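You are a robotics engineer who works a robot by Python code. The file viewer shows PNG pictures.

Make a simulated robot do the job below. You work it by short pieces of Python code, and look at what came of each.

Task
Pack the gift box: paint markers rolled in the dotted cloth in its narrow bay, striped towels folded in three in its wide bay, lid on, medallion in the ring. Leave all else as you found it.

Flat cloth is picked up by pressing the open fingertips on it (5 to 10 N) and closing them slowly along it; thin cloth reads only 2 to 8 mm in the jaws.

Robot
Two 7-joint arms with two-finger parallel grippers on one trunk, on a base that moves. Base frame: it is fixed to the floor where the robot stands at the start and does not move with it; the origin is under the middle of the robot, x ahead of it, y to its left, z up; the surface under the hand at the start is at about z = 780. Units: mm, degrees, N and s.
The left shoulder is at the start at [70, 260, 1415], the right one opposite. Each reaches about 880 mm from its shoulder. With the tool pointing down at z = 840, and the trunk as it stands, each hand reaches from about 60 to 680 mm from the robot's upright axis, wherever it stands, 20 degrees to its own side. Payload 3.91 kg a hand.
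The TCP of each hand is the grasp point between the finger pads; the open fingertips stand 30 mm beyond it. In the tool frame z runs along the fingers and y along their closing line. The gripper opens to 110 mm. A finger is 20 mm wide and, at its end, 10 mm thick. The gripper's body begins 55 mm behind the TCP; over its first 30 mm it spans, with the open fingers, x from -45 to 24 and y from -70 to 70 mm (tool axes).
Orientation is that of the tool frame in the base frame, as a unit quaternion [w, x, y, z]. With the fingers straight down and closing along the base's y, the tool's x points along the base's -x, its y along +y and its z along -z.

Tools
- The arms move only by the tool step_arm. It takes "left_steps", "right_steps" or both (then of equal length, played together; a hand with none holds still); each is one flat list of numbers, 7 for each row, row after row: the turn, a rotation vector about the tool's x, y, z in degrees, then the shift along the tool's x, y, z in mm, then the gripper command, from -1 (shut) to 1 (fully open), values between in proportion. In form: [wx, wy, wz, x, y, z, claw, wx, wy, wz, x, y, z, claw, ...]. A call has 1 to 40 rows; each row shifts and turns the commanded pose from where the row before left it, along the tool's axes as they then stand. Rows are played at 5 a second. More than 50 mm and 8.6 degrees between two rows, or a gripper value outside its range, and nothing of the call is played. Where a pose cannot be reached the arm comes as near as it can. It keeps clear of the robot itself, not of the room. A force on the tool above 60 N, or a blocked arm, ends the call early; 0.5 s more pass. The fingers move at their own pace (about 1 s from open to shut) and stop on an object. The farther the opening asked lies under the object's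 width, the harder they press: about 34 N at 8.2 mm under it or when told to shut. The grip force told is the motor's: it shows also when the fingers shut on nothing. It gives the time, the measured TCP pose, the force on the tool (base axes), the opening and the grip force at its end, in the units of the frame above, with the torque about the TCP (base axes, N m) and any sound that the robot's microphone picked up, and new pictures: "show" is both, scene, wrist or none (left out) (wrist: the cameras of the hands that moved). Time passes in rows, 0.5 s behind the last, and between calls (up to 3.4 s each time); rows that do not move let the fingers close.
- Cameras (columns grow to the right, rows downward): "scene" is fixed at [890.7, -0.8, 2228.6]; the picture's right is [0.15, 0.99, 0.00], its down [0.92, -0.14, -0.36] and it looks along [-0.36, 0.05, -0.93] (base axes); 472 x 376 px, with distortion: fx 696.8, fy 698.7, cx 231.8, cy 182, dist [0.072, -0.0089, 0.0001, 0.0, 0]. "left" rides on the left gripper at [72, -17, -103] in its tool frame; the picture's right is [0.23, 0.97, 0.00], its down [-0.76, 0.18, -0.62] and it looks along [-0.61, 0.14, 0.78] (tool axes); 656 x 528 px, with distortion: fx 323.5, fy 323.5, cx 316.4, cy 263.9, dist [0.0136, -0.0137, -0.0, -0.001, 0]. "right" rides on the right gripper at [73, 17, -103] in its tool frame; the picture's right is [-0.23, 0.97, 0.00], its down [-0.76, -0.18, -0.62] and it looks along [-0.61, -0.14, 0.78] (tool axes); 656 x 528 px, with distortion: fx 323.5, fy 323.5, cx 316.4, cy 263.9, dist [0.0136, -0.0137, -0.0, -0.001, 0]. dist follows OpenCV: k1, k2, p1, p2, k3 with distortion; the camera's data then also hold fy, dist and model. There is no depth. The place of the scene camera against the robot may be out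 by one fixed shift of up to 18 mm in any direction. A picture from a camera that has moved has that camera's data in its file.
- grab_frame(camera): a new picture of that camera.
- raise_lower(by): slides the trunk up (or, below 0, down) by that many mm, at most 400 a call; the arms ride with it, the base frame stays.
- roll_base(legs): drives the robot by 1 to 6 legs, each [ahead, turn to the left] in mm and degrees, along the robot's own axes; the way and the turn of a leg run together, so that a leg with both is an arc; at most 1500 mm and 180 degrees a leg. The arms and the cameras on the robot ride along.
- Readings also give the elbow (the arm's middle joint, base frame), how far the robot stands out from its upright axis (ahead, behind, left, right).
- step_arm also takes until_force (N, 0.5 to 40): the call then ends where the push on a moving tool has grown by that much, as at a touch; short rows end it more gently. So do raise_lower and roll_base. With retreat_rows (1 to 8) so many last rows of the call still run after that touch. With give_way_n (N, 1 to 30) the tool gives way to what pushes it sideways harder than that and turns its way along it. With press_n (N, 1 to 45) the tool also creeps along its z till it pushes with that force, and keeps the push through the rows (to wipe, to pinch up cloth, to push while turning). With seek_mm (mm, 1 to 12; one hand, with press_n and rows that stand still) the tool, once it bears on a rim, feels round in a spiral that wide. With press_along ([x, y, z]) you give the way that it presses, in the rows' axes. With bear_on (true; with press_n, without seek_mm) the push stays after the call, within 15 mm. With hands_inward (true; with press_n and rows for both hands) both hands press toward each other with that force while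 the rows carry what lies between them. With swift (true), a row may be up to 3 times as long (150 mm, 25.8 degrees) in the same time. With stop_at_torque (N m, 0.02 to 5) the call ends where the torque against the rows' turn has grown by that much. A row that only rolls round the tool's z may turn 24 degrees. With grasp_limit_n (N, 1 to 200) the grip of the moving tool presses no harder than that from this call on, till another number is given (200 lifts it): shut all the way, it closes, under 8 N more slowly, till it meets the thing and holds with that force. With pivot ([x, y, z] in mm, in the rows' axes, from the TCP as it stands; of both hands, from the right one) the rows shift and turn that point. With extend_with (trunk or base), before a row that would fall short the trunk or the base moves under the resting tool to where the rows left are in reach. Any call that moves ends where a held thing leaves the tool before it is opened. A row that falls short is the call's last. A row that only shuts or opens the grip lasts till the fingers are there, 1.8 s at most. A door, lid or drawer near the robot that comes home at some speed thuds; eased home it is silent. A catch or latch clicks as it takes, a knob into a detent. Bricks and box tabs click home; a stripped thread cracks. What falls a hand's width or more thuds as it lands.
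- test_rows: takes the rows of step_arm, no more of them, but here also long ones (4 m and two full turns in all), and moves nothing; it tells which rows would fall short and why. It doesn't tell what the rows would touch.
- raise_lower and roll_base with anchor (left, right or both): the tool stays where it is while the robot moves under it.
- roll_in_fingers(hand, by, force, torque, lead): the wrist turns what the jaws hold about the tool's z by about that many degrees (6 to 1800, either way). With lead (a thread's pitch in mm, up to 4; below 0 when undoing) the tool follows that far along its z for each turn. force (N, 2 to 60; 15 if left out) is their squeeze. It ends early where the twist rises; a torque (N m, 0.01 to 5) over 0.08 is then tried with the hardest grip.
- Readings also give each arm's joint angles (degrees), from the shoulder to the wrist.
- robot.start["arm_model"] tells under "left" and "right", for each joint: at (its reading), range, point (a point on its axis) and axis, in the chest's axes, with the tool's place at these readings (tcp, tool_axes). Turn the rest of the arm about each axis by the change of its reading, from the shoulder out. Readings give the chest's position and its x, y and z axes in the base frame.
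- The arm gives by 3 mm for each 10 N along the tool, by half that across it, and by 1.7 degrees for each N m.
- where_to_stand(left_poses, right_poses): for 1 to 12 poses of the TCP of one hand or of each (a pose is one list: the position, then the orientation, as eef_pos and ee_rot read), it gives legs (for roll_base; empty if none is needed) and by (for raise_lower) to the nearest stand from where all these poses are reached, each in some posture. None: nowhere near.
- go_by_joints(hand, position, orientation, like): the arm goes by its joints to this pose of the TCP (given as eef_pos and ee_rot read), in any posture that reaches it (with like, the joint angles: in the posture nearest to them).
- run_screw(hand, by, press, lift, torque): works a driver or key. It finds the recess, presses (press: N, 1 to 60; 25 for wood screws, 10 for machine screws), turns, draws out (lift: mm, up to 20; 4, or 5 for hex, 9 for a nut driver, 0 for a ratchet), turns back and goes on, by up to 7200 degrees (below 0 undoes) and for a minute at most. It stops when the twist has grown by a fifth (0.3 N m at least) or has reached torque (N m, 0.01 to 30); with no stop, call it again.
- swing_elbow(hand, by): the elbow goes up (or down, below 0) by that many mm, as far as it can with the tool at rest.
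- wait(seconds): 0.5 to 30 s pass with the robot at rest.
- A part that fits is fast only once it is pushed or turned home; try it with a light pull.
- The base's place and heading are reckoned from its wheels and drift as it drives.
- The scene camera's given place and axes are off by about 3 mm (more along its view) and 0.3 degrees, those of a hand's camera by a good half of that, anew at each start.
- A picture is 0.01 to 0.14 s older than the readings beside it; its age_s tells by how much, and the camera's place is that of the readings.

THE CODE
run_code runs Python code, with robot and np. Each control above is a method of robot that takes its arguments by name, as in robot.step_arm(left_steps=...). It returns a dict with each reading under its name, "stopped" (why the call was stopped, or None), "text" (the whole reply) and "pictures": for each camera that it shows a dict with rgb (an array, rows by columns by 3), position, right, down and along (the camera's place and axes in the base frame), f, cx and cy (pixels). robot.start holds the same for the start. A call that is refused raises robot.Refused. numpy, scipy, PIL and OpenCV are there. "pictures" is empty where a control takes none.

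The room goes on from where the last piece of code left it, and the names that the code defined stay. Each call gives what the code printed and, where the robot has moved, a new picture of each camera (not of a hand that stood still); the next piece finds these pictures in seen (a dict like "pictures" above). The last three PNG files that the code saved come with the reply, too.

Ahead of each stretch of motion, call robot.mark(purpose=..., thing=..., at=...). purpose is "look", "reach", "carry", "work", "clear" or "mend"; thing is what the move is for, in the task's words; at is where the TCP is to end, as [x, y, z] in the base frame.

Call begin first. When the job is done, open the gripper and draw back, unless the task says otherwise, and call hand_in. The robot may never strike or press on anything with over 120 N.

Request:
begin()

```text
The code runs in /workdir/runs/start0.
clock: 0.0
left_eef_pos: [499.3, 338.1, 896.5]
left_ee_rot: [0.0, 0.0, 1.0, 0.0]
left_wrist_force: [0.0, 0.0, 0.0]
left_torque: [0.0, 0.0, 0.0]
left_width: 109.9
left_grip_force: 0.0
left_joint angles: [14.8, 1.8, 12.8, 86.2, -8.0, -101.2, -5.0]
left_elbow: [196.0, 279.0, 1058.0]
right_eef_pos: [479.1, -72.8, 964.2]
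right_ee_rot: [0.0, -0.003, 1.0, -0.001]
right_wrist_force: [0.0, 0.0, 0.0]
right_torque: [0.0, 0.0, 0.0]
right_width: 109.9
right_grip_force: 0.1
right_joint angles: [17.5, -6.9, -25.2, 93.2, 3.4, -112.0, 22.6]
right_elbow: [210.0, -201.0, 1067.0]
trunk travel left (down, up): [-925.0, 15.0]
robot x, y, heading: [-0.4, 3.5, -0.1]
stands out: [540.0, 280.0, 410.0, 320.0]
chest position: [0.2, 0.1, 1415.4]
chest axes: [[1.0, 0.0, -0.0001], [0.0, 1.0, -0.0001], [0.0001, 0.0001, 1.0]]
at 0 s; pictures: scene, right, left
```

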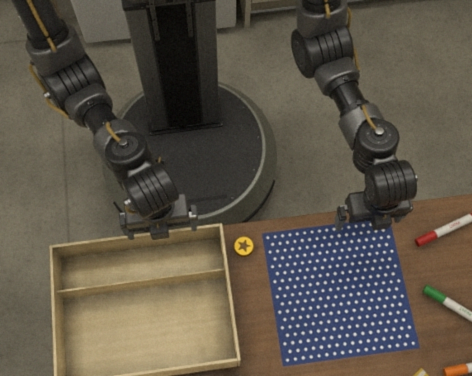

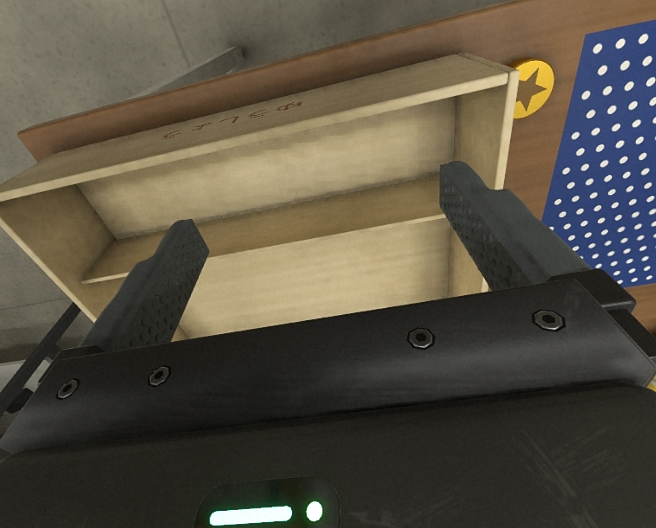

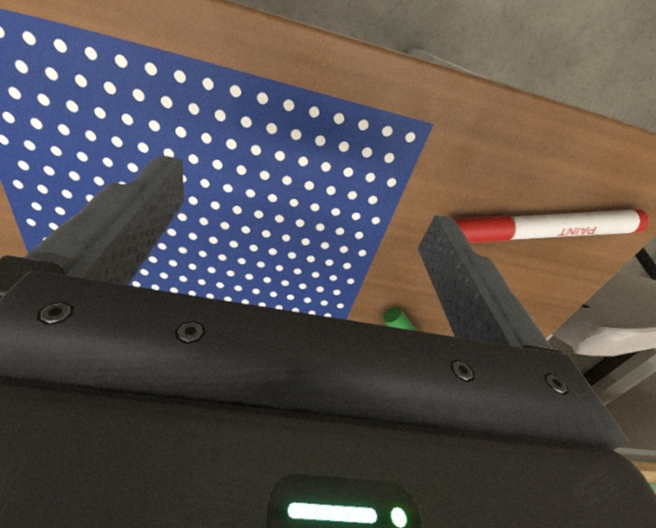

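```python
import json
from PIL import Image
print(robot.start.keys())
for k,v in robot.start.items():
    if k not in ('pictures','text'): print(k, v)
for c,p in robot.start['pictures'].items():
    print(c,{k:(v if k!='rgb' else v.shape) for k,v in p.items()})
im=Image.fromarray(robot.start['pictures']['scene']['rgb']).resize((472*3,376*3),Image.LANCZOS); im.save('s0.png')
print([m for m in dir(robot) if not m.startswith('_')])
```

```text
dict_keys(['stopped', 'text', 'clock', 'left_eef_pos', 'left_ee_rot', 'left_wrist_force', 'left_torque', 'left_width', 'left_grip_force', 'left_joint angles', 'left_elbow', 'right_eef_pos', 'right_ee_rot', 'right_wrist_force', 'right_torque', 'right_width', 'right_grip_force', 'right_joint angles', 'right_elbow', 'trunk travel left (down, up)', 'robot x, y, heading', 'stands out', 'chest position', 'chest axes', 'pictures', 'arm_model'])
stopped None
clock 0.0
left_eef_pos [499.3, 338.1, 896.5]
left_ee_rot [0.0, 0.0, 1.0, 0.0]
left_wrist_force [0.0, 0.0, 0.0]
left_torque [0.0, 0.0, 0.0]
left_width 109.9
left_grip_force 0.0
left_joint angles [14.8, 1.8, 12.8, 86.2, -8.0, -101.2, -5.0]
left_elbow [196.0, 279.0, 1058.0]
right_eef_pos [479.1, -72.8, 964.2]
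right_ee_rot [0.0, -0.003, 1.0, -0.001]
right_wrist_force [0.0, 0.0, 0.0]
right_torque [0.0, 0.0, 0.0]
right_width 109.9
right_grip_force 0.1
right_joint angles [17.5, -6.9, -25.2, 93.2, 3.4, -112.0, 22.6]
right_elbow [210.0, -201.0, 1067.0]
trunk travel left (down, up) [-925.0, 15.0]
robot x, y, heading [-0.4, 3.5, -0.1]
stands out [540.0, 280.0, 410.0, 320.0]
chest position [0.2, 0.1, 1415.4]
chest axes [[1.0, 0.0, -0.0001], [0.0, 1.0, -0.0001], [0.0001, 0.0001, 1.0]]
arm_model {'left': {'at': [14.78, 1.81, 12.82, 86.24, -8.0, -101.15, -4.99], 'range': [[-66.0, 170.0], [-23.0, 147.0], [-147.0, 147.0], [2.0, 144.0], [-84.0, 84.0], [-115.0, 115.0], [-172.0, 172.0]], 'point': [[69.8, 187.7, 0.1], [69.8, 260.0, 0.1], [98.8, 263.6, -109.6], [195.5, 278.9, -357.7], [423.3, 331.3, -343.6], [499.1, 337.9, -328.6], [499.1, 337.9, -383.6]], 'axis': [[0.0, -1.0, -0.0001], [0.9669, 0.0, 0.2552], [-0.2551, -0.0317, 0.9664], [0.2224, -0.9746, 0.0268], [-0.1928, -0.0171, 0.9811], [0.0872, -0.9962, -0.0002], [-0.0001, -0.0002, 1.0]], 'slides': [False, False, False, False, False, False, False], 'tcp': [499.1, 337.9, -518.6], 'tool_axes': [[-1.0, -0.0002, -0.0001], [-0.0002, 1.0, 0.0002], [0.0001, 0.0002, -1.0]]}, 'right': {'at': [17.55, -6.95, -25.17, 93.16, 3.38, -112.04, 22.61], 'range': [[-66.0, 170.0], [-23.0, 147.0], [-147.0, 147.0], [2.0, 144.0], [-84.0, 84.0], [-115.0, 115.0], [-172.0, 172.0]], 'point': [[69.8, -187.9, 0.1], [69.8, -260.3, 0.1], [103.8, -246.5, -107.4], [209.4, -201.4, -348.1], [412.6, -100.6, -290.1], [478.8, -72.6, -261.0], [478.8, -72.7, -316.0]], 'axis': [[0.0, -1.0, -0.0001], [-0.9534, 0.0, -0.3016], [0.2994, 0.1211, -0.9464], [0.4386, -0.8984, 0.0238], [0.3457, 0.1442, -0.9272], [0.3889, -0.9213, 0.0018], [0.0, -0.0019, -1.0]], 'slides': [False, False, False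, False, False, False, False], 'tcp': [478.8, -73.0, -451.0], 'tool_axes': [[-1.0, -0.0048, 0.0], [-0.0048, 1.0, -0.0019], [0.0, -0.0019, -1.0]]}}
scene {'position': array([ 8.9070e+02, -8.0000e-01,  2.2286e+03]), 'right': array([0.1476, 0.989 , 0.    ]), 'down': array([ 0.9218, -0.1376, -0.3624]), 'along': array([-0.3585,  0.0535, -0.932 ]), 'f': 696.8, 'cx': 231.8, 'cy': 182.0, 'fy': 698.7, 'dist': array([ 0.072 , -0.0089,  0.0001,  0.    ,  0.    ]), 'model': 'radial', 'age_s': 0.053, 'rgb': (376, 472, 3)}
right {'position': array([ 406.6,  -55.7, 1067.4]), 'right': array([ 2.227e-01,  9.749e-01, -9.000e-04]), 'down': array([ 0.763 , -0.1737,  0.6225]), 'along': array([ 0.6067, -0.1393, -0.7825]), 'f': 323.5, 'cx': 316.4, 'cy': 263.9, 'fy': 323.5, 'dist': array([ 0.0136, -0.0137, -0.    , -0.001 ,  0.    ]), 'model': 'radial', 'age_s': 0.05, 'rgb': (528, 656, 3)}
left {'position': array([427. , 321.3, 999. ]), 'right': array([-0.2272,  0.9739,  0.0015]), 'down': array([0.7623, 0.1768, 0.6225]), 'along': array([ 0.606 ,  0.1425, -0.7826]), 'f': 323.5, 'cx': 316.4, 'cy': 263.9, 'fy': 323.5, 'dist': array([ 0.0136, -0.0137, -0.    , -0.001 ,  0.    ]), 'model': 'radial', 'age_s': 0.053, 'rgb': (528, 656, 3)}
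['Refused', 'start']
at 0 s; pictures: s0.png
```

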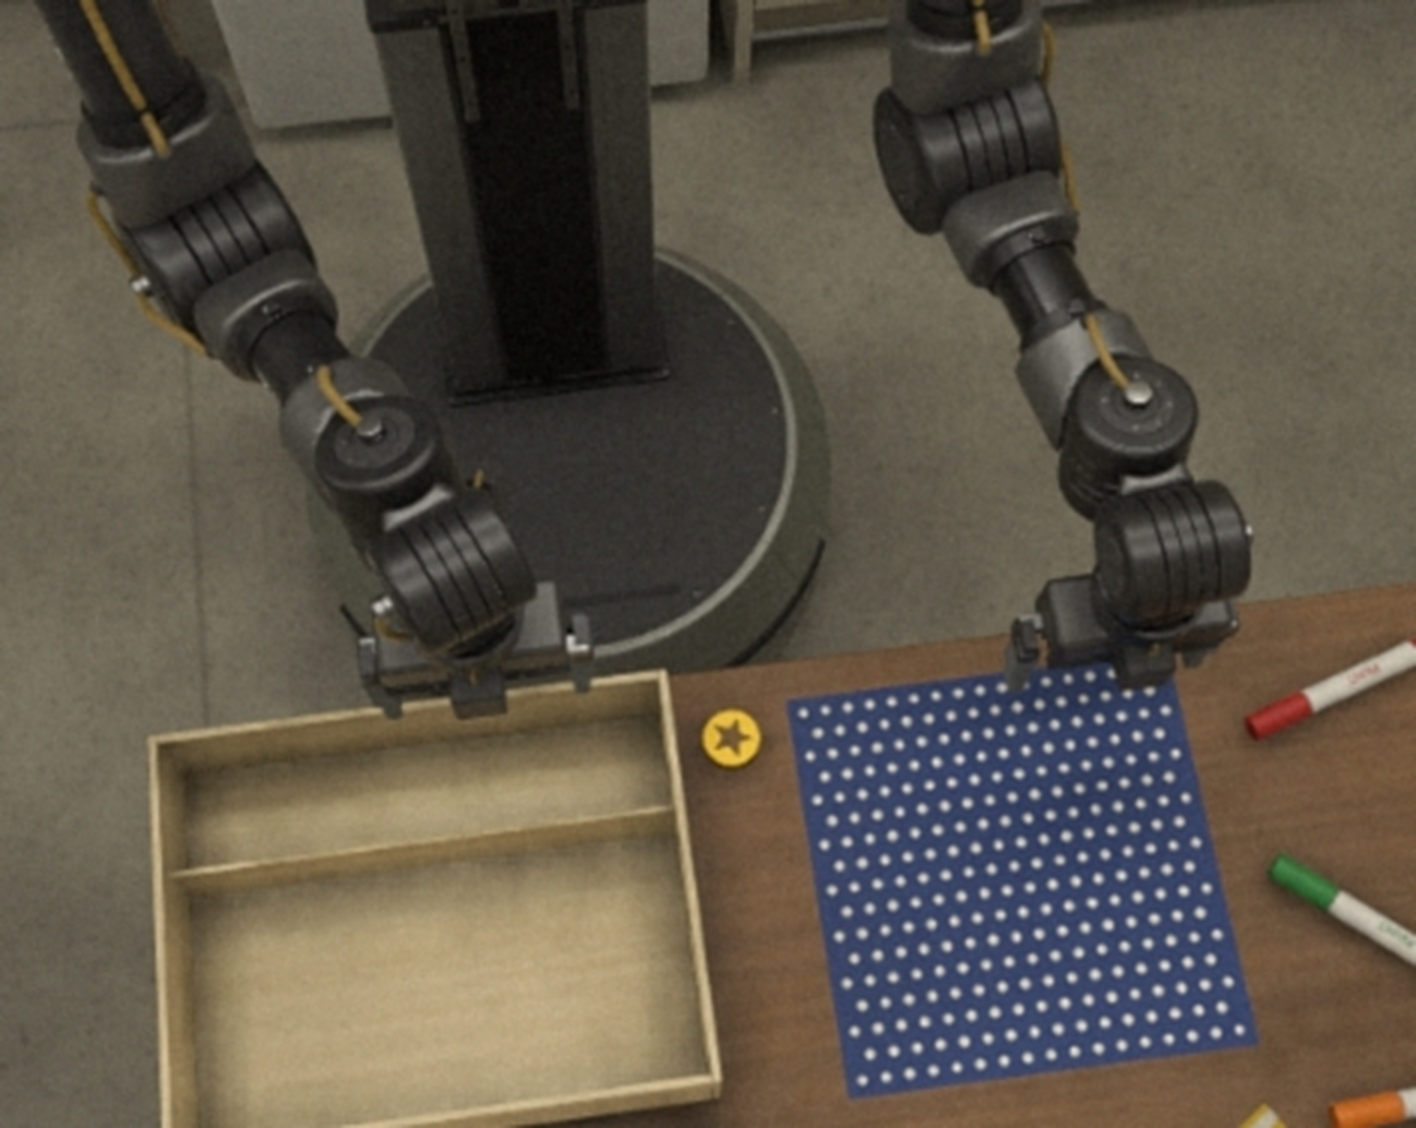

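```python
import cv2, numpy as np
from scipy.spatial.transform import Rotation as Rot
np.set_printoptions(precision=1,suppress=True)
def K_of(p): return np.array([[p['f'],0,p['cx']],[0,p.get('fy',p['f']),p['cy']],[0,0,1.]])
def ray(p,u,v):
    n=cv2.undistortPoints(np.array([[[u,v]]],float),K_of(p),np.array(p['dist'],float))[0,0]
    d=np.array(p['right'])*n[0]+np.array(p['down'])*n[1]+np.array(p['along'])
    return np.array(p['position'],float),d/np.linalg.norm(d)
def onz(p,u,v,z=780):
    o,d=ray(p,u,v); return o+d*(z-o[2])/d[2]
def proj(p,P):
    P=np.atleast_2d(np.array(P,float))-np.array(p['position'])
    R=np.array([p['right'],p['down'],p['along']])
    Q=P@R.T
    uv,_=cv2.projectPoints(Q,np.zeros(3),np.zeros(3),K_of(p),np.array(p['dist'],float))
    return uv[:,0,:]
def tri(obs):
    A=np.zeros((3,3));b=np.zeros(3)
    for p,u,v in obs:
        o,d=ray(p,u,v);M=np.eye(3)-np.outer(d,d);A+=M;b+=M@o
    X=np.linalg.solve(A,b)
    res=[np.linalg.norm(np.cross(X-ray(p,u,v)[0],ray(p,u,v)[1])) for p,u,v in obs]
    return X,np.array(res)
def ortho(p,x0,x1,y0,y1,z=780,s=1.5,name=None,grid=50):
    # image: rows = x increasing downward, cols = y increasing right (like the scene camera)
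    xs=np.arange(x0,x1,1/s);ys=np.arange(y0,y1,1/s)
    X,Y=np.meshgrid(xs,ys,indexing='ij')
    P=np.stack([X.ravel(),Y.ravel(),np.full(X.size,float(z))],1)-np.array(p['position'])
    R=np.array([p['right'],p['down'],p['along']]);Q=P@R.T
    zz=np.maximum(Q[:,2],1e-3);a=Q[:,0]/zz;b=Q[:,1]/zz;r2=a*a+b*b;k=p['dist']
    f=1+k[0]*r2+k[1]*r2*r2
    ad=a*f+2*k[2]*a*b+k[3]*(r2+2*a*a);bd=b*f+k[2]*(r2+2*b*b)+2*k[3]*a*b
    u=p['f']*ad+p['cx'];v=p.get('fy',p['f'])*bd+p['cy']
    bad=(Q[:,2]<=0)|(r2>2.6);u[bad]=-10;v[bad]=-10
    im=cv2.remap(p['rgb'],u.reshape(X.shape).astype(np.float32),v.reshape(X.shape).astype(np.float32),cv2.INTER_CUBIC)
    im=np.ascontiguousarray(im)
    if grid:
        ov=im.copy()
        for x in range(int(np.ceil(x0/grid))*grid,int(x1),grid):
            r=int(round((x-x0)*s));cv2.line(ov,(0,r),(im.shape[1],r),(0,255,255),1)
        for y in range(int(np.ceil(y0/grid))*grid,int(y1),grid):
            c=int(round((y-y0)*s));cv2.line(ov,(c,0),(c,im.shape[0]),(0,255,255),1)
        im=cv2.addWeighted(im,0.75,ov,0.25,0)
        for x in range(int(np.ceil(x0/grid))*grid,int(x1),grid):
            r=int(round((x-x0)*s));cv2.putText(im,str(x),(2,r-2),0,0.4,(255,255,0),1)
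        for y in range(int(np.ceil(y0/grid))*grid,int(y1),grid):
            c=int(round((y-y0)*s));cv2.putText(im,str(y),(c+2,12),0,0.4,(255,255,0),1)
    if name: Image.fromarray(im).save(name)
    return im
def crop(p,u0,v0,u1,v1,s=4,name='c.png'):
    im=Image.fromarray(p['rgb'][v0:v1,u0:u1]).resize(((u1-u0)*s,(v1-v0)*s),Image.BICUBIC);im.save(name)
S0=robot.start['pictures']['scene'];L0=robot.start['pictures']['left'];R0=robot.start['pictures']['right']
for n,(u,v) in dict(clothA=(788,703),clothB=(1180,665),clothC=(1258,1043),clothD=(851,1098),med=(731,738),red=(1250,728),green=(1275,868),orange=(1335,1115)).items():
    print(n,onz(S0,(u+.5)/3-.5,(v+.5)/3-.5))
print(tri([(S0,(788+.5)/3-.5,(703+.5)/3-.5),(R0,585,34)]))
print(onz(L0,433,124),onz(R0,585,34))
print('box corner',tri([(S0,(666+.5)/3-.5,(672+.5)/3-.5),(R0,518,69)]))
ortho(S0,350,850,-350,600,name='o.png')
```

```text
clothA [462.5 130.  780. ]
clothB [475.7 415.5 780. ]
clothC [744.  404.5 780. ]
clothD [740.3 126.6 780. ]
med [482.2  85.3 780. ]
red [529.  453.7 780. ]
green [629.8 445.9 780. ]
orange [796.4 443.1 780. ]
(array([463.7, 129.5, 783.4]), array([0.3, 0.3]))
[467.7 408.2 780. ] [464.6 131.5 780. ]
box corner (array([455.3,  42.8, 869.2]), array([0.6, 0.6]))
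at 0 s; pictures: o.png
```

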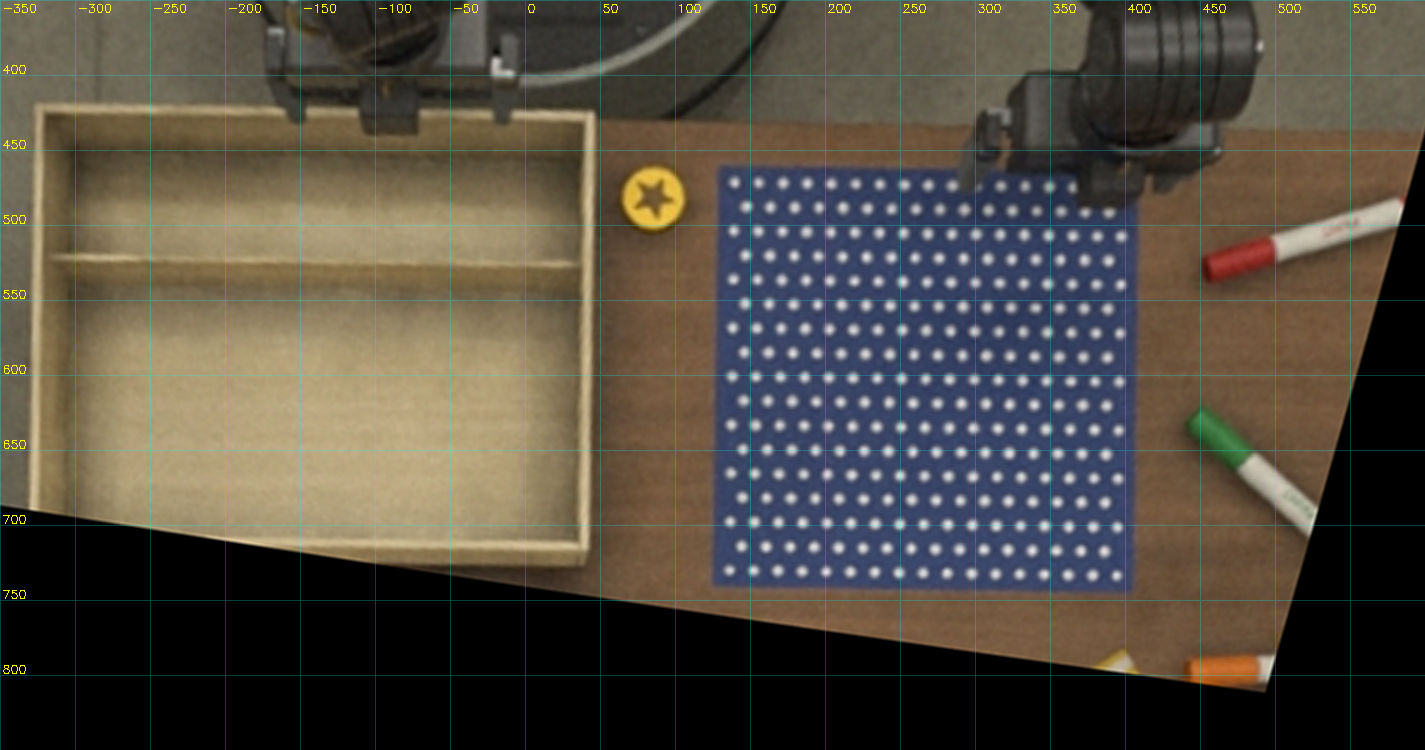

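```python
from scipy.spatial.transform import Slerp
ST=dict(robot.start)
def q2R(q): return Rot.from_quat([q[1],q[2],q[3],q[0]])
def R2q(R):
    q=R.as_quat(); return [float(q[3]),float(q[0]),float(q[1]),float(q[2])]
DOWN=q2R([0,0,1,0])
def ori(yaw=0,pitch=0,roll=0):
    # yaw about base z; pitch>0: fingers lean toward (yawed) +x ; roll>0: fingers lean toward (yawed) +y
    return Rot.from_euler('z',yaw,degrees=True)*Rot.from_euler('y',-pitch,degrees=True)*Rot.from_euler('x',roll,degrees=True)*DOWN
GR={'left':1.0,'right':1.0}
def g_of(w): return float(np.clip(w/55.-1,-1,1))
def pose(h): return np.array(ST[h+'_eef_pos'],float),q2R(ST[h+'_ee_rot'])
def upd(r):
    for k,v in r.items():
        if k not in('pictures',): ST[k]=v
    return r
def show(r,hands=('left','right')):
    print('t',r.get('clock'),'stopped:',r.get('stopped'))
    for h in hands:
        if h+'_eef_pos' in r:
            R=q2R(r[h+'_ee_rot'])
            print(h,r[h+'_eef_pos'],'z',np.round(R.apply([0,0,1]),2).tolist(),'y',np.round(R.apply([0,1,0]),3).tolist(),'F',r.get(h+'_wrist_force'),'T',r.get(h+'_torque'),'w',r.get(h+'_width'),'gf',r.get(h+'_grip_force'),'J',r.get(h+'_joint angles'))
    for k in r:
        if 'sound' in k or 'mean' in k or 'heard' in k: print(k,r[k])
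def rows_from(p,R,samples):
    out=[]
    for (p2,R2,g) in samples:
        w=np.degrees((R.inv()*R2).as_rotvec()); s=R.inv().apply(np.array(p2,float)-p)
        out+= [float(x) for x in w]+[float(x) for x in s]+[float(g)]
        p,R=np.array(p2,float),R2
    return out
def path(p,R,g,wps,v=40,wv=7.5,n=None,blend=40,ease=True):
    """wps: list of (pos,Rot or None,grip or None). Rounded polyline, eased; returns samples."""
    P=[np.array(p,float)];Rs=[R];G=[g]
    for w in wps:
        P.append(np.array(w[0],float));Rs.append(w[1] if len(w)>1 and w[1] is not None else Rs[-1]);G.append(w[2] if len(w)>2 and w[2] is not None else G[-1])
    c=[0]
    for i in range(1,len(P)):
        c.append(c[-1]+max(np.linalg.norm(P[i]-P[i-1])/v,np.degrees((Rs[i-1].inv()*Rs[i]).magnitude())/wv,1e-3))
    c=np.array(c);T=c[-1];sl=Slerp(c,Rot.concatenate(Rs));Pa=np.array(P)
    def lin(t): return np.array([np.interp(t,c,Pa[:,k]) for k in range(3)])
    def pos(t):
        for i in range(1,len(P)-1):
            b=min(blend/v,(c[i]-c[i-1])/2,(c[i+1]-c[i])/2)
            if b>0 and abs(t-c[i])<b:
                u=(t-c[i]+b)/(2*b);return (1-u)**2*lin(c[i]-b)+2*u*(1-u)*P[i]+u*u*lin(c[i]+b)
        return lin(t)
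    N=n or int(np.ceil(T+(1.4 if ease else 0)))
    N=max(N,1)
    wt=np.ones(N)
    if ease and N>=4: wt[0]=0.5;wt[-1]=0.35;wt[-2]=0.8
    ts=np.cumsum(wt)/wt.sum()*T
    ts=np.minimum(ts,T)
    return [(pos(t),sl(t),float(np.interp(t,c,G))) for t in ts]
def plan(h,wps,**kw):
    p,R=pose(h);return path(p,R,GR[h],wps,**kw)
def test(left=None,right=None):
    a={}
    for h,s in(('left',left),('right',right)):
        if s: p,R=pose(h);a[h+'_steps']=rows_from(p,R,s)
    r=robot.test_rows(**a);print(r['text']);return r
def play(left=None,right=None,pics='none',quiet=False,**kw):
    a={};n=max(len(left or []),len(right or []))
    for h,s in(('left',left),('right',right)):
        if s:
            s=list(s)+[s[-1]]*(n-len(s));p,R=pose(h);a[h+'_steps']=rows_from(p,R,s)
    if pics!='none': kw['show']=pics
    r=robot.step_arm(**a,**kw);upd(r)
    for h,s in(('left',left),('right',right)):
        if s: GR[h]=s[-1][2]
    if not quiet: show(r,[h for h,s in(('left',left),('right',right)) if s])
    return r
print(ori(0,25).apply([0,0,1]),ori(0,0,25).apply([0,0,1])*100)
s=plan('left',[([560,290,1220],ori(-10,28))])
print(len(s));r=test(left=s)
```

```text
[ 0.4  0.  -0.9] [  0.   42.3 -90.6]
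10
left hand would fall short: row 1, 2, 3, 4, 5, 6, 7, 8, 9, 10 (row 1: the arm would meet the robot's body; short by 17.0 mm and 1.0 degrees; another posture of the arm reaches the last pose; with extend_with the robot looks for a place from which the rows are in reach)
at 0 s; pictures: scene
```

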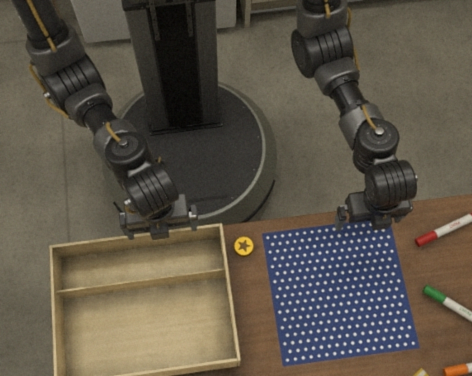

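```python
print(np.array(rows_from(*pose('left'),s)).reshape(-1,7))
for tgt,o in [([560,338,1100],ori(0,25)),([600,338,1200],ori(0,30)),([520,338,1000],ori(0,0)),([620,300,1180],ori(-10,30)),([560,338,896],ori(0,0))]:
    s=plan('left',[(tgt,o)]);print(tgt);r=test(left=s)
```

```text
[[  0.1  -1.6   0.6  -3.5  -2.8 -18.7   1. ]
 [  0.3  -3.2   1.1  -8.1  -5.6 -37.2   1. ]
 [  0.3  -3.2   1.1 -10.3  -5.6 -36.6   1. ]
 [  0.3  -3.2   1.1 -12.5  -5.5 -36.    1. ]
 [  0.3  -3.2   1.1 -14.6  -5.4 -35.2   1. ]
 [  0.3  -3.2   1.1 -16.6  -5.3 -34.3   1. ]
 [  0.3  -3.2   1.1 -18.7  -5.1 -33.2   1. ]
 [  0.3  -3.2   1.1 -20.6  -4.9 -32.1   1. ]
 [  0.2  -2.6   0.9 -18.   -3.7 -24.7   1. ]
 [  0.1  -1.1   0.4  -8.4  -1.5 -10.4   1. ]]
[560, 338, 1100]
left hand would fall short: row 2, 3, 4, 5, 6 (row 2: the arm would meet the robot's body; short by 36.0 mm and 4.0 degrees; another posture of the arm reaches the last pose; with extend_with the robot looks for a place from which the rows are in reach)
[600, 338, 1200]
left hand would fall short: row 2, 3, 4, 5, 6, 7, 8, 9 (row 2: the arm would meet the robot's body; short by 37.0 mm and 3.0 degrees; another posture of the arm reaches the last pose; with extend_with the robot looks for a place from which the rows are in reach)
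[520, 338, 1000]
left hand would fall short: row 1, 2, 3, 4, 5 (row 1: the arm would meet the robot's body; short by 13.0 mm and 0.0 degrees; another posture of the arm reaches the last pose; with extend_with the robot looks for a place from which the rows are in reach)
[620, 300, 1180]
left hand would fall short: row 2, 3, 4, 5, 6, 7, 8 (row 2: the arm would meet the robot's body; short by 36.0 mm and 4.0 degrees; another posture of the arm reaches the last pose; with extend_with the robot looks for a place from which the rows are in reach)
[560, 338, 896]
every row is in reach
at 0 s; pictures: scene
```

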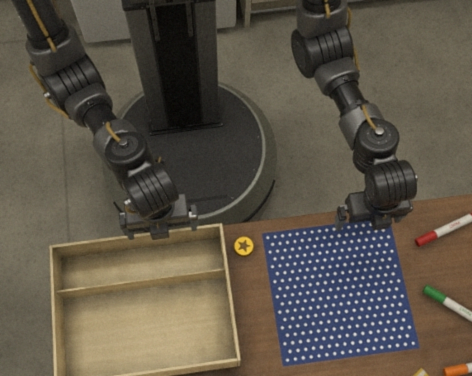

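```python
for wps in [[([560,338,930],ori(0,18)),([640,320,1200],ori(-5,38))],[([570,338,920],ori(0,20)),([620,320,1250],ori(-5,45))],[([570,338,920],ori(0,18)),([680,320,1200],ori(-5,32))],[([640,330,1150],ori(-5,40))]]:
    s=plan('left',wps);print(wps[-1][0]);r=test(left=s)
for wps in [[([540,-72,990],ori(0,18)),([620,-40,1220],ori(10,38))],[([620,-40,1220],ori(10,38))]]:
    s=plan('right',wps);print(wps[-1][0]);r=test(right=s)
```

```text
[640, 320, 1200]
left hand would fall short: row 8, 9, 10, 11 (row 8: the arm would meet the robot's body; short by 13.0 mm and 1.0 degrees; another posture of the arm reaches the last pose; with extend_with the robot looks for a place from which the rows are in reach)
[620, 320, 1250]
left hand would fall short: row 9, 10, 11, 12, 13 (row 9: the arm would meet the robot's body; short by 7.0 mm and 1.0 degrees; another posture of the arm reaches the last pose; with extend_with the robot looks for a place from which the rows are in reach)
[680, 320, 1200]
left hand would fall short: row 9, 10, 11, 12 (row 9: the arm would meet the robot's body; short by 19.0 mm and 1.0 degrees; another posture of the arm reaches the last pose; with extend_with the robot looks for a place from which the rows are in reach)
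[640, 330, 1150]
left hand would fall short: row 3, 4 (row 3: the arm would meet the robot's body; short by 38.0 mm and 5.0 degrees; another posture of the arm reaches the last pose; with extend_with the robot looks for a place from which the rows are in reach)
[620, -40, 1220]
every row is in reach
[620, -40, 1220]
every row is in reach
at 0 s; pictures: scene
```

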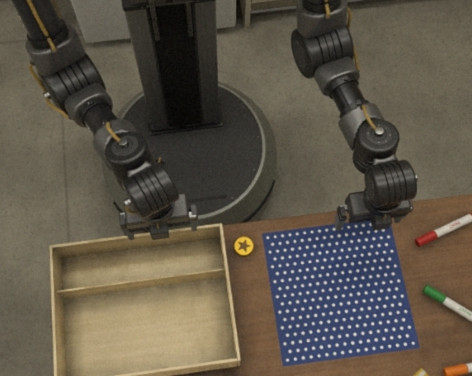

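```python
tg=[580,-30,1200]
s=plan('right',[(tg,ori(22,24))]);r=test(right=s)
if 'every row' in r['text']:
    robot.mark(purpose='look',thing='striped towels and lid',at=tg)
    r=play(right=s)
```

```text
right hand would fall short: row 2, 3, 4, 5, 6, 7, 8 (row 2: the arm would meet the robot's body; short by 20.0 mm and 2.0 degrees; another posture of the arm reaches the last pose; with extend_with the robot looks for a place from which the rows are in reach)
at 0 s; pictures: scene
```

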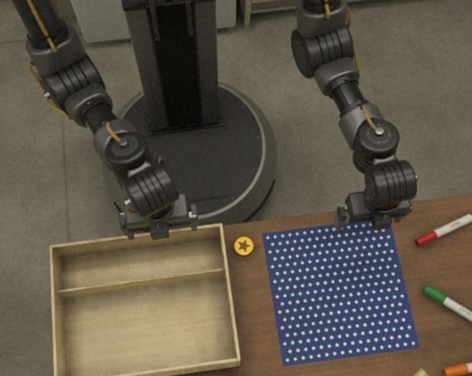

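```python
def ok(left=None,right=None):
    a={}
    for h,s in(('left',left),('right',right)):
        if s: p,R=pose(h);a[h+'_steps']=rows_from(p,R,s)
    r=robot.test_rows(**a);return r['text']
for tg in ([580,-30,1200],[620,-30,1200],[560,-30,1150]):
  for yw in (0,10):
    for pt in (24,30,36):
        s=plan('right',[(tg,ori(yw,pt))]);print(tg,yw,pt,ok(right=s)[:110])
```

```text
[580, -30, 1200] 0 24 right hand would fall short: row 3, 4, 5, 6, 8 (row 3: joint 6 at its end (1 is at the shoulder); short by 36.
[580, -30, 1200] 0 30 right hand would fall short: row 4, 5 (row 4: joint 6 at its end (1 is at the shoulder); short by 40.0 mm and 
[580, -30, 1200] 0 36 every row is in reach
[580, -30, 1200] 10 24 right hand would fall short: row 3, 4, 5, 6, 7 (row 3: joint 6 at its end (1 is at the shoulder); short by 31.
[580, -30, 1200] 10 30 right hand would fall short: row 4 (row 4: joint 6 at its end (1 is at the shoulder); short by 11.0 mm and 1.0
[580, -30, 1200] 10 36 every row is in reach
[620, -30, 1200] 0 24 right hand would fall short: row 4, 5 (row 4: joint 6 at its end (1 is at the shoulder); short by 32.0 mm and 
[620, -30, 1200] 0 30 every row is in reach
[620, -30, 1200] 0 36 every row is in reach
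[620, -30, 1200] 10 24 right hand would fall short: row 4, 5, 6 (row 4: joint 6 at its end (1 is at the shoulder); short by 14.0 mm a
[620, -30, 1200] 10 30 every row is in reach
[620, -30, 1200] 10 36 every row is in reach
[560, -30, 1150] 0 24 right hand would fall short: row 4, 5 (row 4: joint 6 at its end (1 is at the shoulder); short by 14.0 mm and 
[560, -30, 1150] 0 30 every row is in reach
[560, -30, 1150] 0 36 every row is in reach
[560, -30, 1150] 10 24 every row is in reach
[560, -30, 1150] 10 30 every row is in reach
[560, -30, 1150] 10 36 every row is in reach
at 0 s; pictures: scene
```

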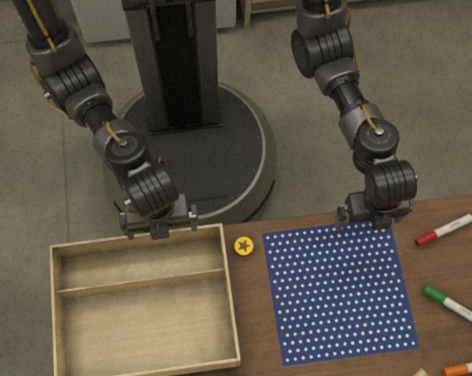

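```python
tg=[570,-30,1170]
s=plan('right',[(tg,ori(14,30))]);t=ok(right=s);print(t)
if 'every row' in t:
    robot.mark(purpose='look',thing='striped towels and lid',at=tg)
    r=play(right=s)
```

```text
every row is in reach
t 2.0 stopped: None
right [570.2, -29.8, 1170.1] z [0.49, 0.12, -0.86] y [-0.246, 0.969, -0.003] F [-1.3, 0.0, -0.2] T [0.02, -0.18, 0.01] w 109.9 gf 0.1 J [31.8, -12.1, -22.8, 106.5, -10.5, -111.0, 20.8]
at 2 s; pictures: scene, right
```

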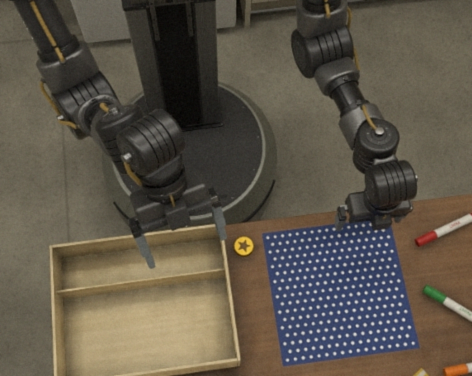

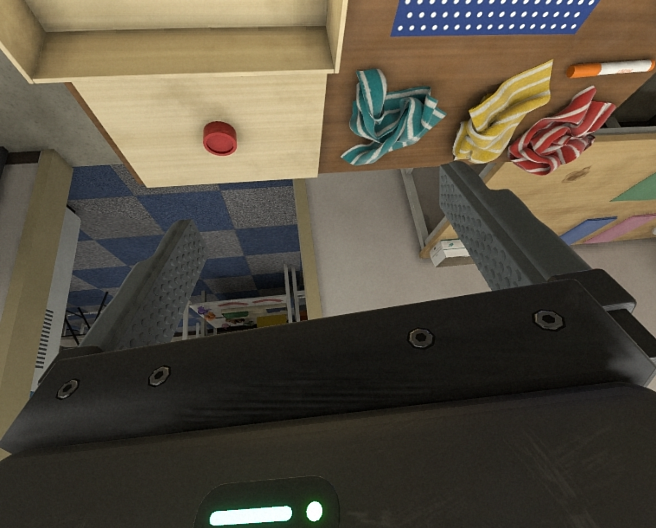

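```python
R1=seen['right'];S1=seen['scene']
ortho(R1,650,1150,-400,750,s=1.3,name='o.png')
crop(R1,320,40,656,200,4,'c.png')
crop(R1,0,0,360,210,4,'c2.png')
```

```text
at 2 s; pictures: o.png, c.png, c2.png
```

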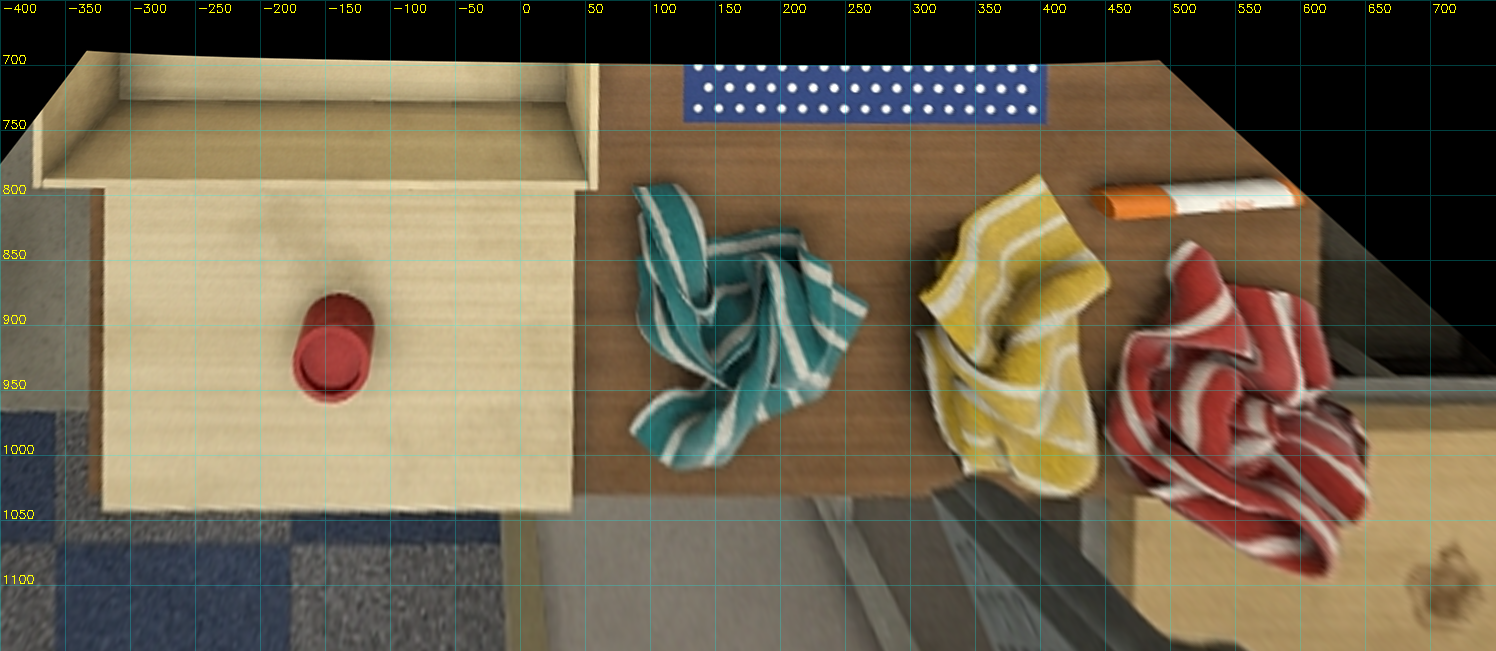

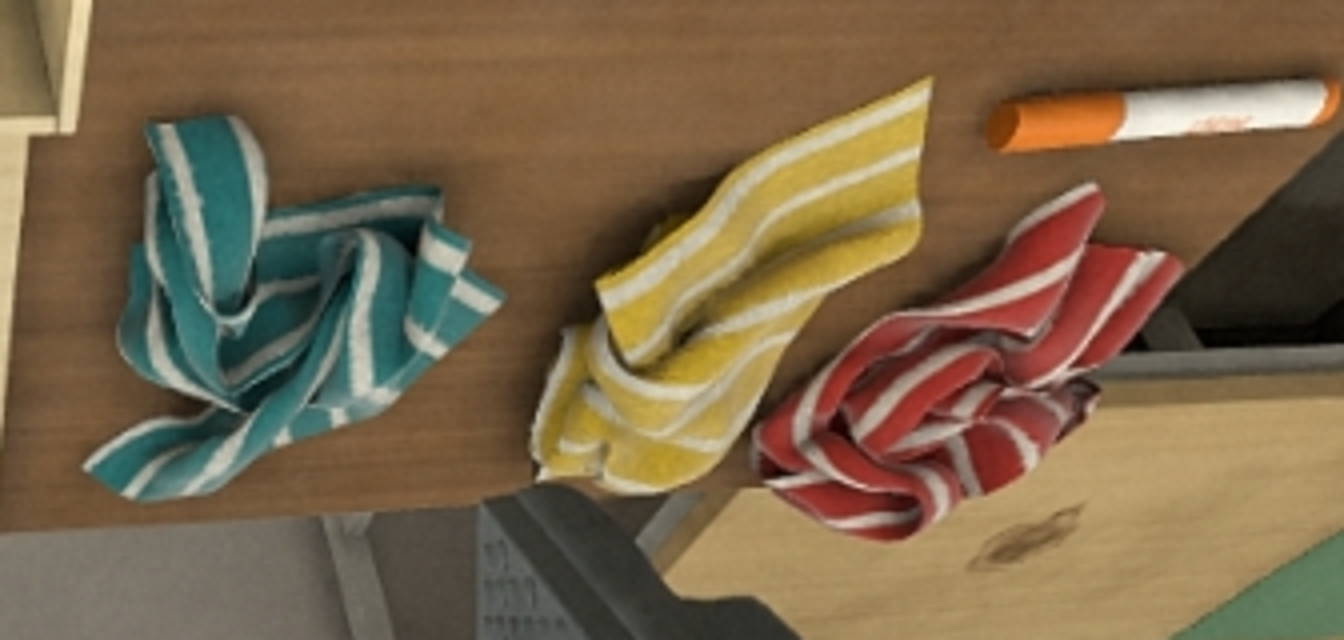

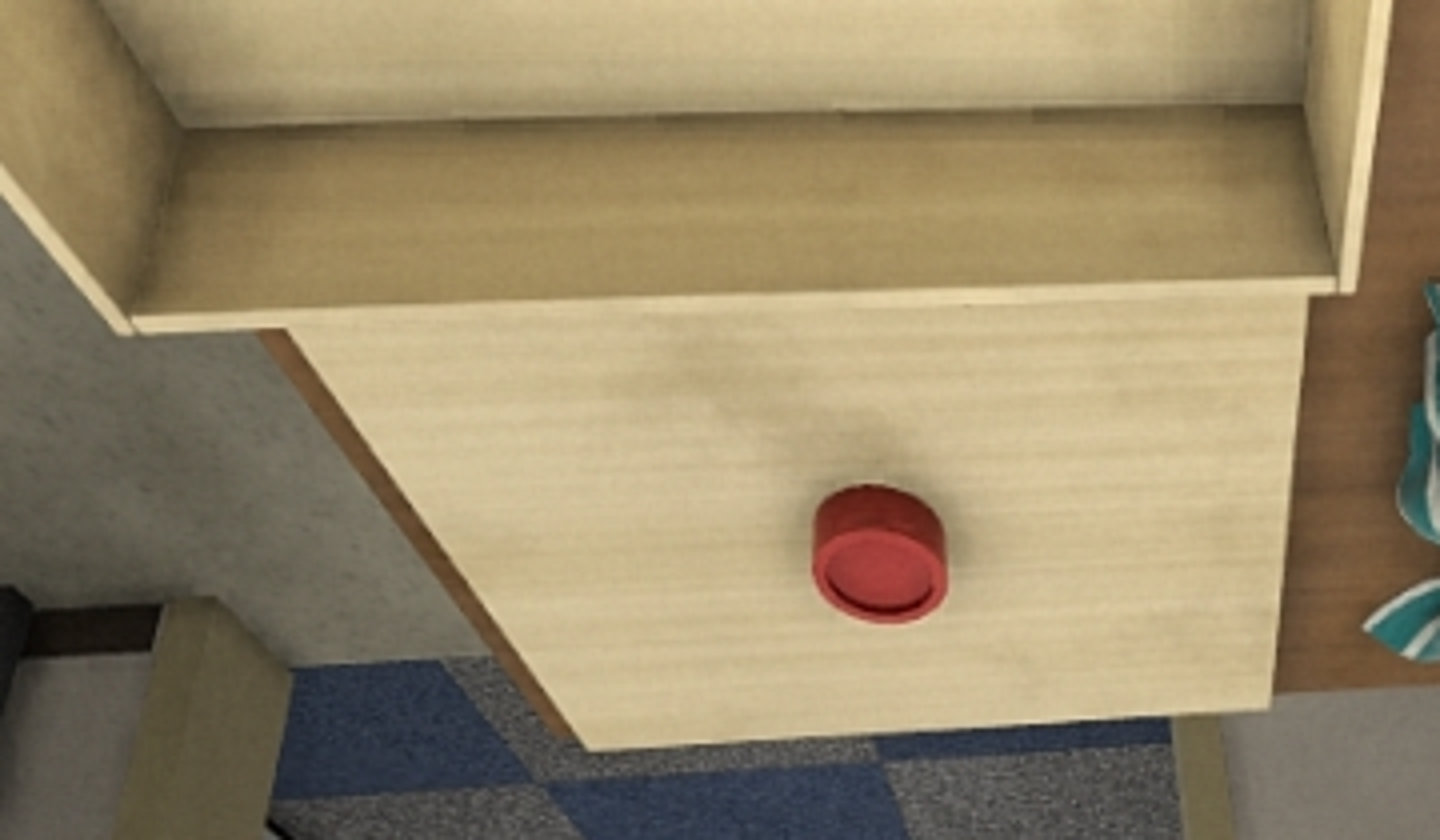

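```python
print('foot R',[onz(R0,u,v,30) for u,v in((238,47),(243,66),(135,95))])
print('foot L',[onz(L0,u,v,30) for u,v in((410,50),(500,80))])
for z in (150,250,350): print('column',z,onz(S0,150,134,z),onz(S0,222,125,z),'base rim',onz(S0,276,150,z),onz(S0,215,222,z))
print('table L edge',onz(L0,546,335),onz(L0,655,228),'front',onz(L0,655,132),onz(L0,240,3),onz(R0,19,131),onz(R0,520,0))
print('red',onz(L0,452,229,790),onz(L0,648,221,790),onz(L0,515,215,790),onz(L0,515,242,790))
print('red S',onz(S0,416.5,242,790),onz(S0,470,218,790))
print('green S',onz(S0,424.5,288.5,790),onz(S0,470,315,790), onz(L0,390,314,790))
print('orange',onz(R1,569,72,790),onz(R1,655,64,790),onz(S0,444.5,371,790))
ortho(L0,420,720,350,650,z=790,s=3,name='o.png')
crop(L0,400,180,656,360,4,'c.png')
```

```text
foot R [array([ 444.2, -279.2,   30. ]), array([ 488.3, -282. ,   30. ]), array([ 487.2, -611.9,   30. ])]
foot L [array([457.6, 571.1,  30. ]), array([465.1, 828.9,  30. ])]
column 150 [-115.3 -122.3  150. ] [-112.9  116.2  150. ] base rim [  2.1 277.4 150. ] [215.9  46.7 150. ]
column 250 [ -66.9 -116.4  250. ] [-64.7 110.6 250. ] base rim [ 44.8 264.  250. ] [248.4  44.4 250. ]
column 350 [ -18.5 -110.6  350. ] [-16.4 105.  350. ] base rim [ 87.6 250.6 350. ] [280.8  42.2 350. ]
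table L edge [634.9 617.3 780. ] [499.6 616.8 780. ] front [438.2 553.2 780. ] [434.9 282.4 780. ] [ 431.4 -322.3  780. ] [434.1  81.9 780. ]
red [532.5 452.1 790. ] [492.5 592.7 790. ] [511.  491.5 790. ] [532.3 505.9 790. ]
red S [530.9 451.1 790. ] [495.1 577.  790. ]
green S [630.6 442.8 790. ] [696.6 520.  790. ] [631.9 440.6 790. ]
orange [800.  436.4 790. ] [787.4 583.9 790. ] [796.4 439.9 790. ]
at 2 s; pictures: o.png, c.png
```

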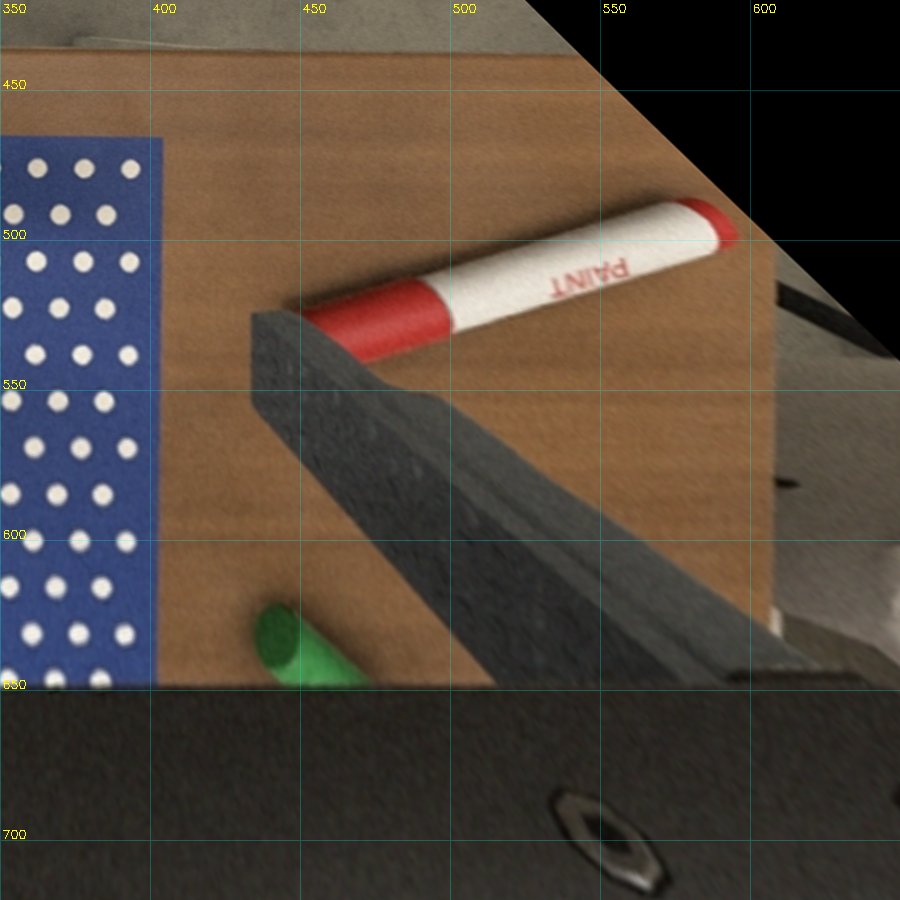

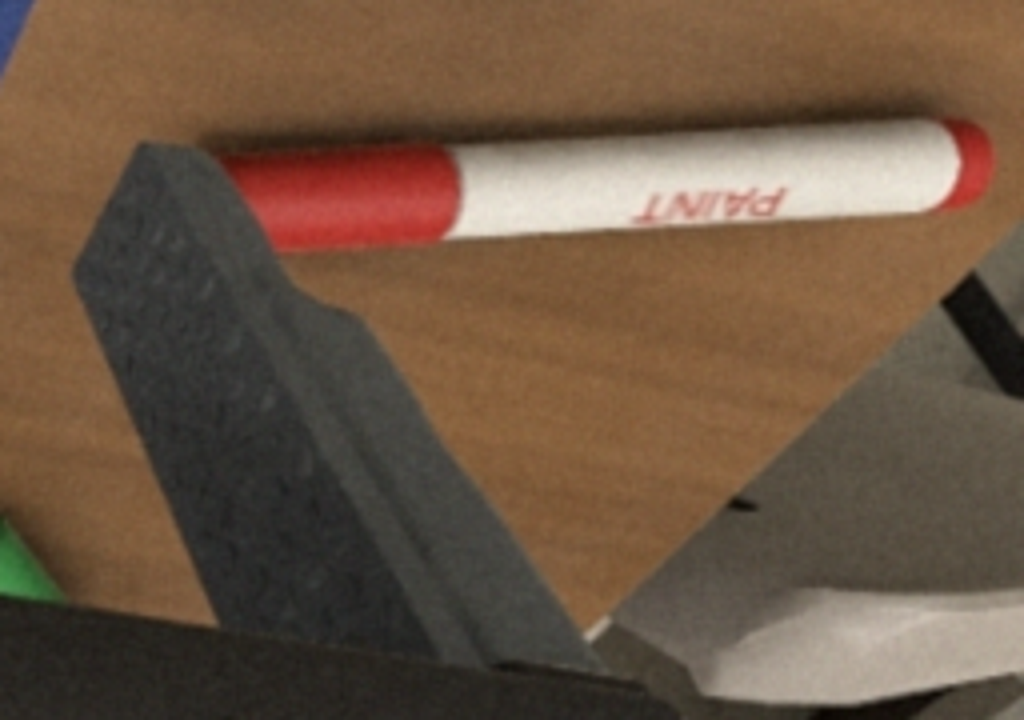

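```python
from scipy.optimize import least_squares
AM=robot.start['arm_model']
def rotm(a,t):
    a=a/np.linalg.norm(a);K=np.array([[0,-a[2],a[1]],[a[2],0,-a[0]],[-a[1],a[0],0]]);return np.eye(3)+np.sin(t)*K+(1-np.cos(t))*K@K
def fk(h,q,full=False):
    m=AM[h];R=np.eye(3);t=np.zeros(3);pts=[];axs=[]
    for i in range(7):
        a=np.array(m['axis'][i]);p=np.array(m['point'][i]);pts.append(R@p+t);axs.append(R@a)
        Ri=rotm(a,np.radians(q[i]-m['at'][i]));t=R@(p-Ri@p)+t;R=R@Ri
    P=R@np.array(m['tcp'])+t;Rt=R@np.array(m['tool_axes']).T
    return (P,Rt,np.array(pts),np.array(axs)) if full else (P,Rt)
def ik(h,pos,R,chest,q0=None,hd=0):
    Rc=Rot.from_euler('z',hd,degrees=True)
    pl=Rc.inv().apply(np.array(pos,float)-np.array(chest,float));Rl=(Rc.inv()*R).as_matrix()
    rg=np.array(AM[h]['range']);q0=np.array(q0 if q0 is not None else AM[h]['at'],float)
    lo=rg[:,0]+2;hi=rg[:,1]-2
    def f(q):
        P,Rt=fk(h,q);e=cv2.Rodrigues(Rt@Rl.T)[0].ravel()
        return np.r_[P-pl,e*300,0.01*(q-q0)[:6],0.15*max(0,-q[5]-95)]
    r=least_squares(f,np.clip(q0,lo+.1,hi-.1),bounds=(lo,hi),max_nfev=60)
    return r.x,float(np.linalg.norm(r.fun[:6]))
print(fk('right',ST['right_joint angles'])[0]+np.array(ST['chest position']),ST['right_eef_pos'],ST['chest position'])
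keys=[('left',[510,520,812],ori(-75)),('left',[795,510,812],ori(-85)),('left',[480,350,812],ori(-90)),('right',[480,180,812],ori(90)),('left',[730,350,812],ori(-90)),('right',[730,180,812],ori(90)),
('right',[500,-135,930],ori(90)),('right',[885,-140,850],ori(0)),('right',[885,-140,940],ori(0)),('right',[593,-135,940],ori(0)),('right',[482,85,812],ori(90)),
('right',[980,100,812],ori(0)),('left',[980,520,812],ori(0)),('left',[635,0,900],ori(0)),('right',[635,-280,900],ori(0)),('left',[600,420,1200],ori(0,45)),('left',[600,420,1100],ori(0,0))]
for ch in ([260,150,1415],[300,150,1415],[300,150,1330]):
    print(ch)
    for h,p,R in keys:
        q,e=ik(h,p,R,ch);print('  ',h,p,np.round(q).astype(int).tolist(),round(e,1))
```

```text
[ 570.   -29.9 1170.3] [570.2, -29.8, 1170.1] [0.1, 0.1, 1415.3]
[260, 150, 1415]
   left [510, 520, 812] [-15, -10, 39, 106, -33, -87, -82] 0.0
   left [795, 510, 812] [22, 6, 11, 59, -10, -81, -87] 0.0
   left [480, 350, 812] [-25, 9, -15, 111, -17, -84, -55] 0.0
   right [480, 180, 812] [-1, 2, -60, 91, -12, -89, -18] 0.0
   left [730, 350, 812] [11, 0, -6, 77, -16, -87, -68] 0.0
   right [730, 180, 812] [23, -14, -34, 53, -10, -79, -44] 0.0
   right [500, -135, 930] [-25, 6, -3, 132, 14, -107, -98] 0.1
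   right [885, -140, 850] [39, 0, 4, 38, 9, -77, -12] 0.0
   right [885, -140, 940] [36, 1, -1, 60, 16, -96, -15] 0.0
   right [593, -135, 940] [-10, -1, 5, 123, 1, -113, -5] 0.5
   right [482, 85, 812] [-9, 11, -49, 103, -9, -89, -31] 0.0
   right [980, 100, 812] [52, -14, -11, 10, 0, -55, 18] 95.8
   left [980, 520, 812] [52, 8, 6, 10, 0, -56, -10] 77.6
   left [635, 0, 900] [17, -21, -50, 69, -3, -95, 56] 2.4
   right [635, -280, 900] [1, 2, 27, 104, 4, -105, -31] 0.1
   left [600, 420, 1200] [10, -8, 12, 142, 0, -113, -14] 128.3
   left [600, 420, 1100] [-8, -21, 23, 142, -26, -113, -6] 109.0
[300, 150, 1415]
   left [510, 520, 812] [-18, -15, 42, 109, -26, -85, -93] 0.0
   left [795, 510, 812] [16, 8, 14, 67, -32, -83, -68] 0.0
   left [480, 350, 812] [-28, 16, -22, 114, -19, -81, -45] 0.0
   right [480, 180, 812] [-2, 4, -66, 94, -15, -90, -10] 0.0
   left [730, 350, 812] [5, 0, -5, 84, -23, -89, -62] 0.0
   right [730, 180, 812] [17, -11, -37, 63, -12, -83, -40] 0.0
   right [500, -135, 930] [-26, 29, -31, 136, 46, -102, -95] 0.1
   right [885, -140, 850] [29, 1, 3, 56, 5, -85, -8] 0.0
   right [885, -140, 940] [28, 2, 1, 73, 6, -102, -7] 0.0
   right [593, -135, 940] [-16, 1, 3, 128, 4, -112, -7] 0.1
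   right [482, 85, 812] [-9, 14, -55, 105, -13, -88, -20] 0.0
   right [980, 100, 812] [50, -15, -12, 10, 0, -57, 19] 67.1
   left [980, 520, 812] [51, 8, 6, 10, 0, -57, -10] 48.2
   left [635, 0, 900] [13, -20, -49, 73, -22, -98, 74] 0.0
   right [635, -280, 900] [-4, -1, 30, 109, 5, -106, -35] 0.1
   left [600, 420, 1200] [11, -21, 29, 142, 3, -112, -38] 162.3
   left [600, 420, 1100] [-12, -21, 23, 142, -25, -113, -7] 107.4
[300, 150, 1330]
   left [510, 520, 812] [-21, -14, 33, 126, 3, -101, -114] 0.0
   left [795, 510, 812] [15, 3, 14, 86, -3, -101, -96] 0.0
   left [480, 350, 812] [-34, 5, -11, 130, -19, -96, -60] 0.0
   right [480, 180, 812] [-2, 4, -68, 109, -3, -105, -20] 0.1
   left [730, 350, 812] [4, -1, -8, 100, -4, -104, -79] 0.1
   right [730, 180, 812] [15, -12, -37, 80, -1, -99, -51] 0.0
   right [500, -135, 930] [-28, 16, -11, 142, 23, -113, -94] 43.9
   right [885, -140, 850] [28, 2, 1, 73, 6, -101, -8] 0.0
   right [885, -140, 940] [31, 2, 3, 83, 0, -113, -3] 12.2
   right [593, -135, 940] [27, 49, -90, 142, 82, -113, 8] 33.0
   right [482, 85, 812] [-10, 14, -57, 121, -3, -104, -29] 0.1
   right [980, 100, 812] [57, -16, -10, 10, 0, -66, 19] 29.0
   left [980, 520, 812] [57, 9, 6, 10, 0, -67, -10] 9.3
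   left [635, 0, 900] [15, -21, -55, 87, 1, -112, 57] 0.1
   right [635, -280, 900] [-2, -2, 33, 120, 0, -113, -33] 33.2
   left [600, 420, 1200] [15, -4, 7, 142, 0, -113, -8] 200.9
   left [600, 420, 1100] [-7, -21, 24, 142, -26, -113, -7] 178.5
at 2 s; pictures: none, as the robot has not moved
```

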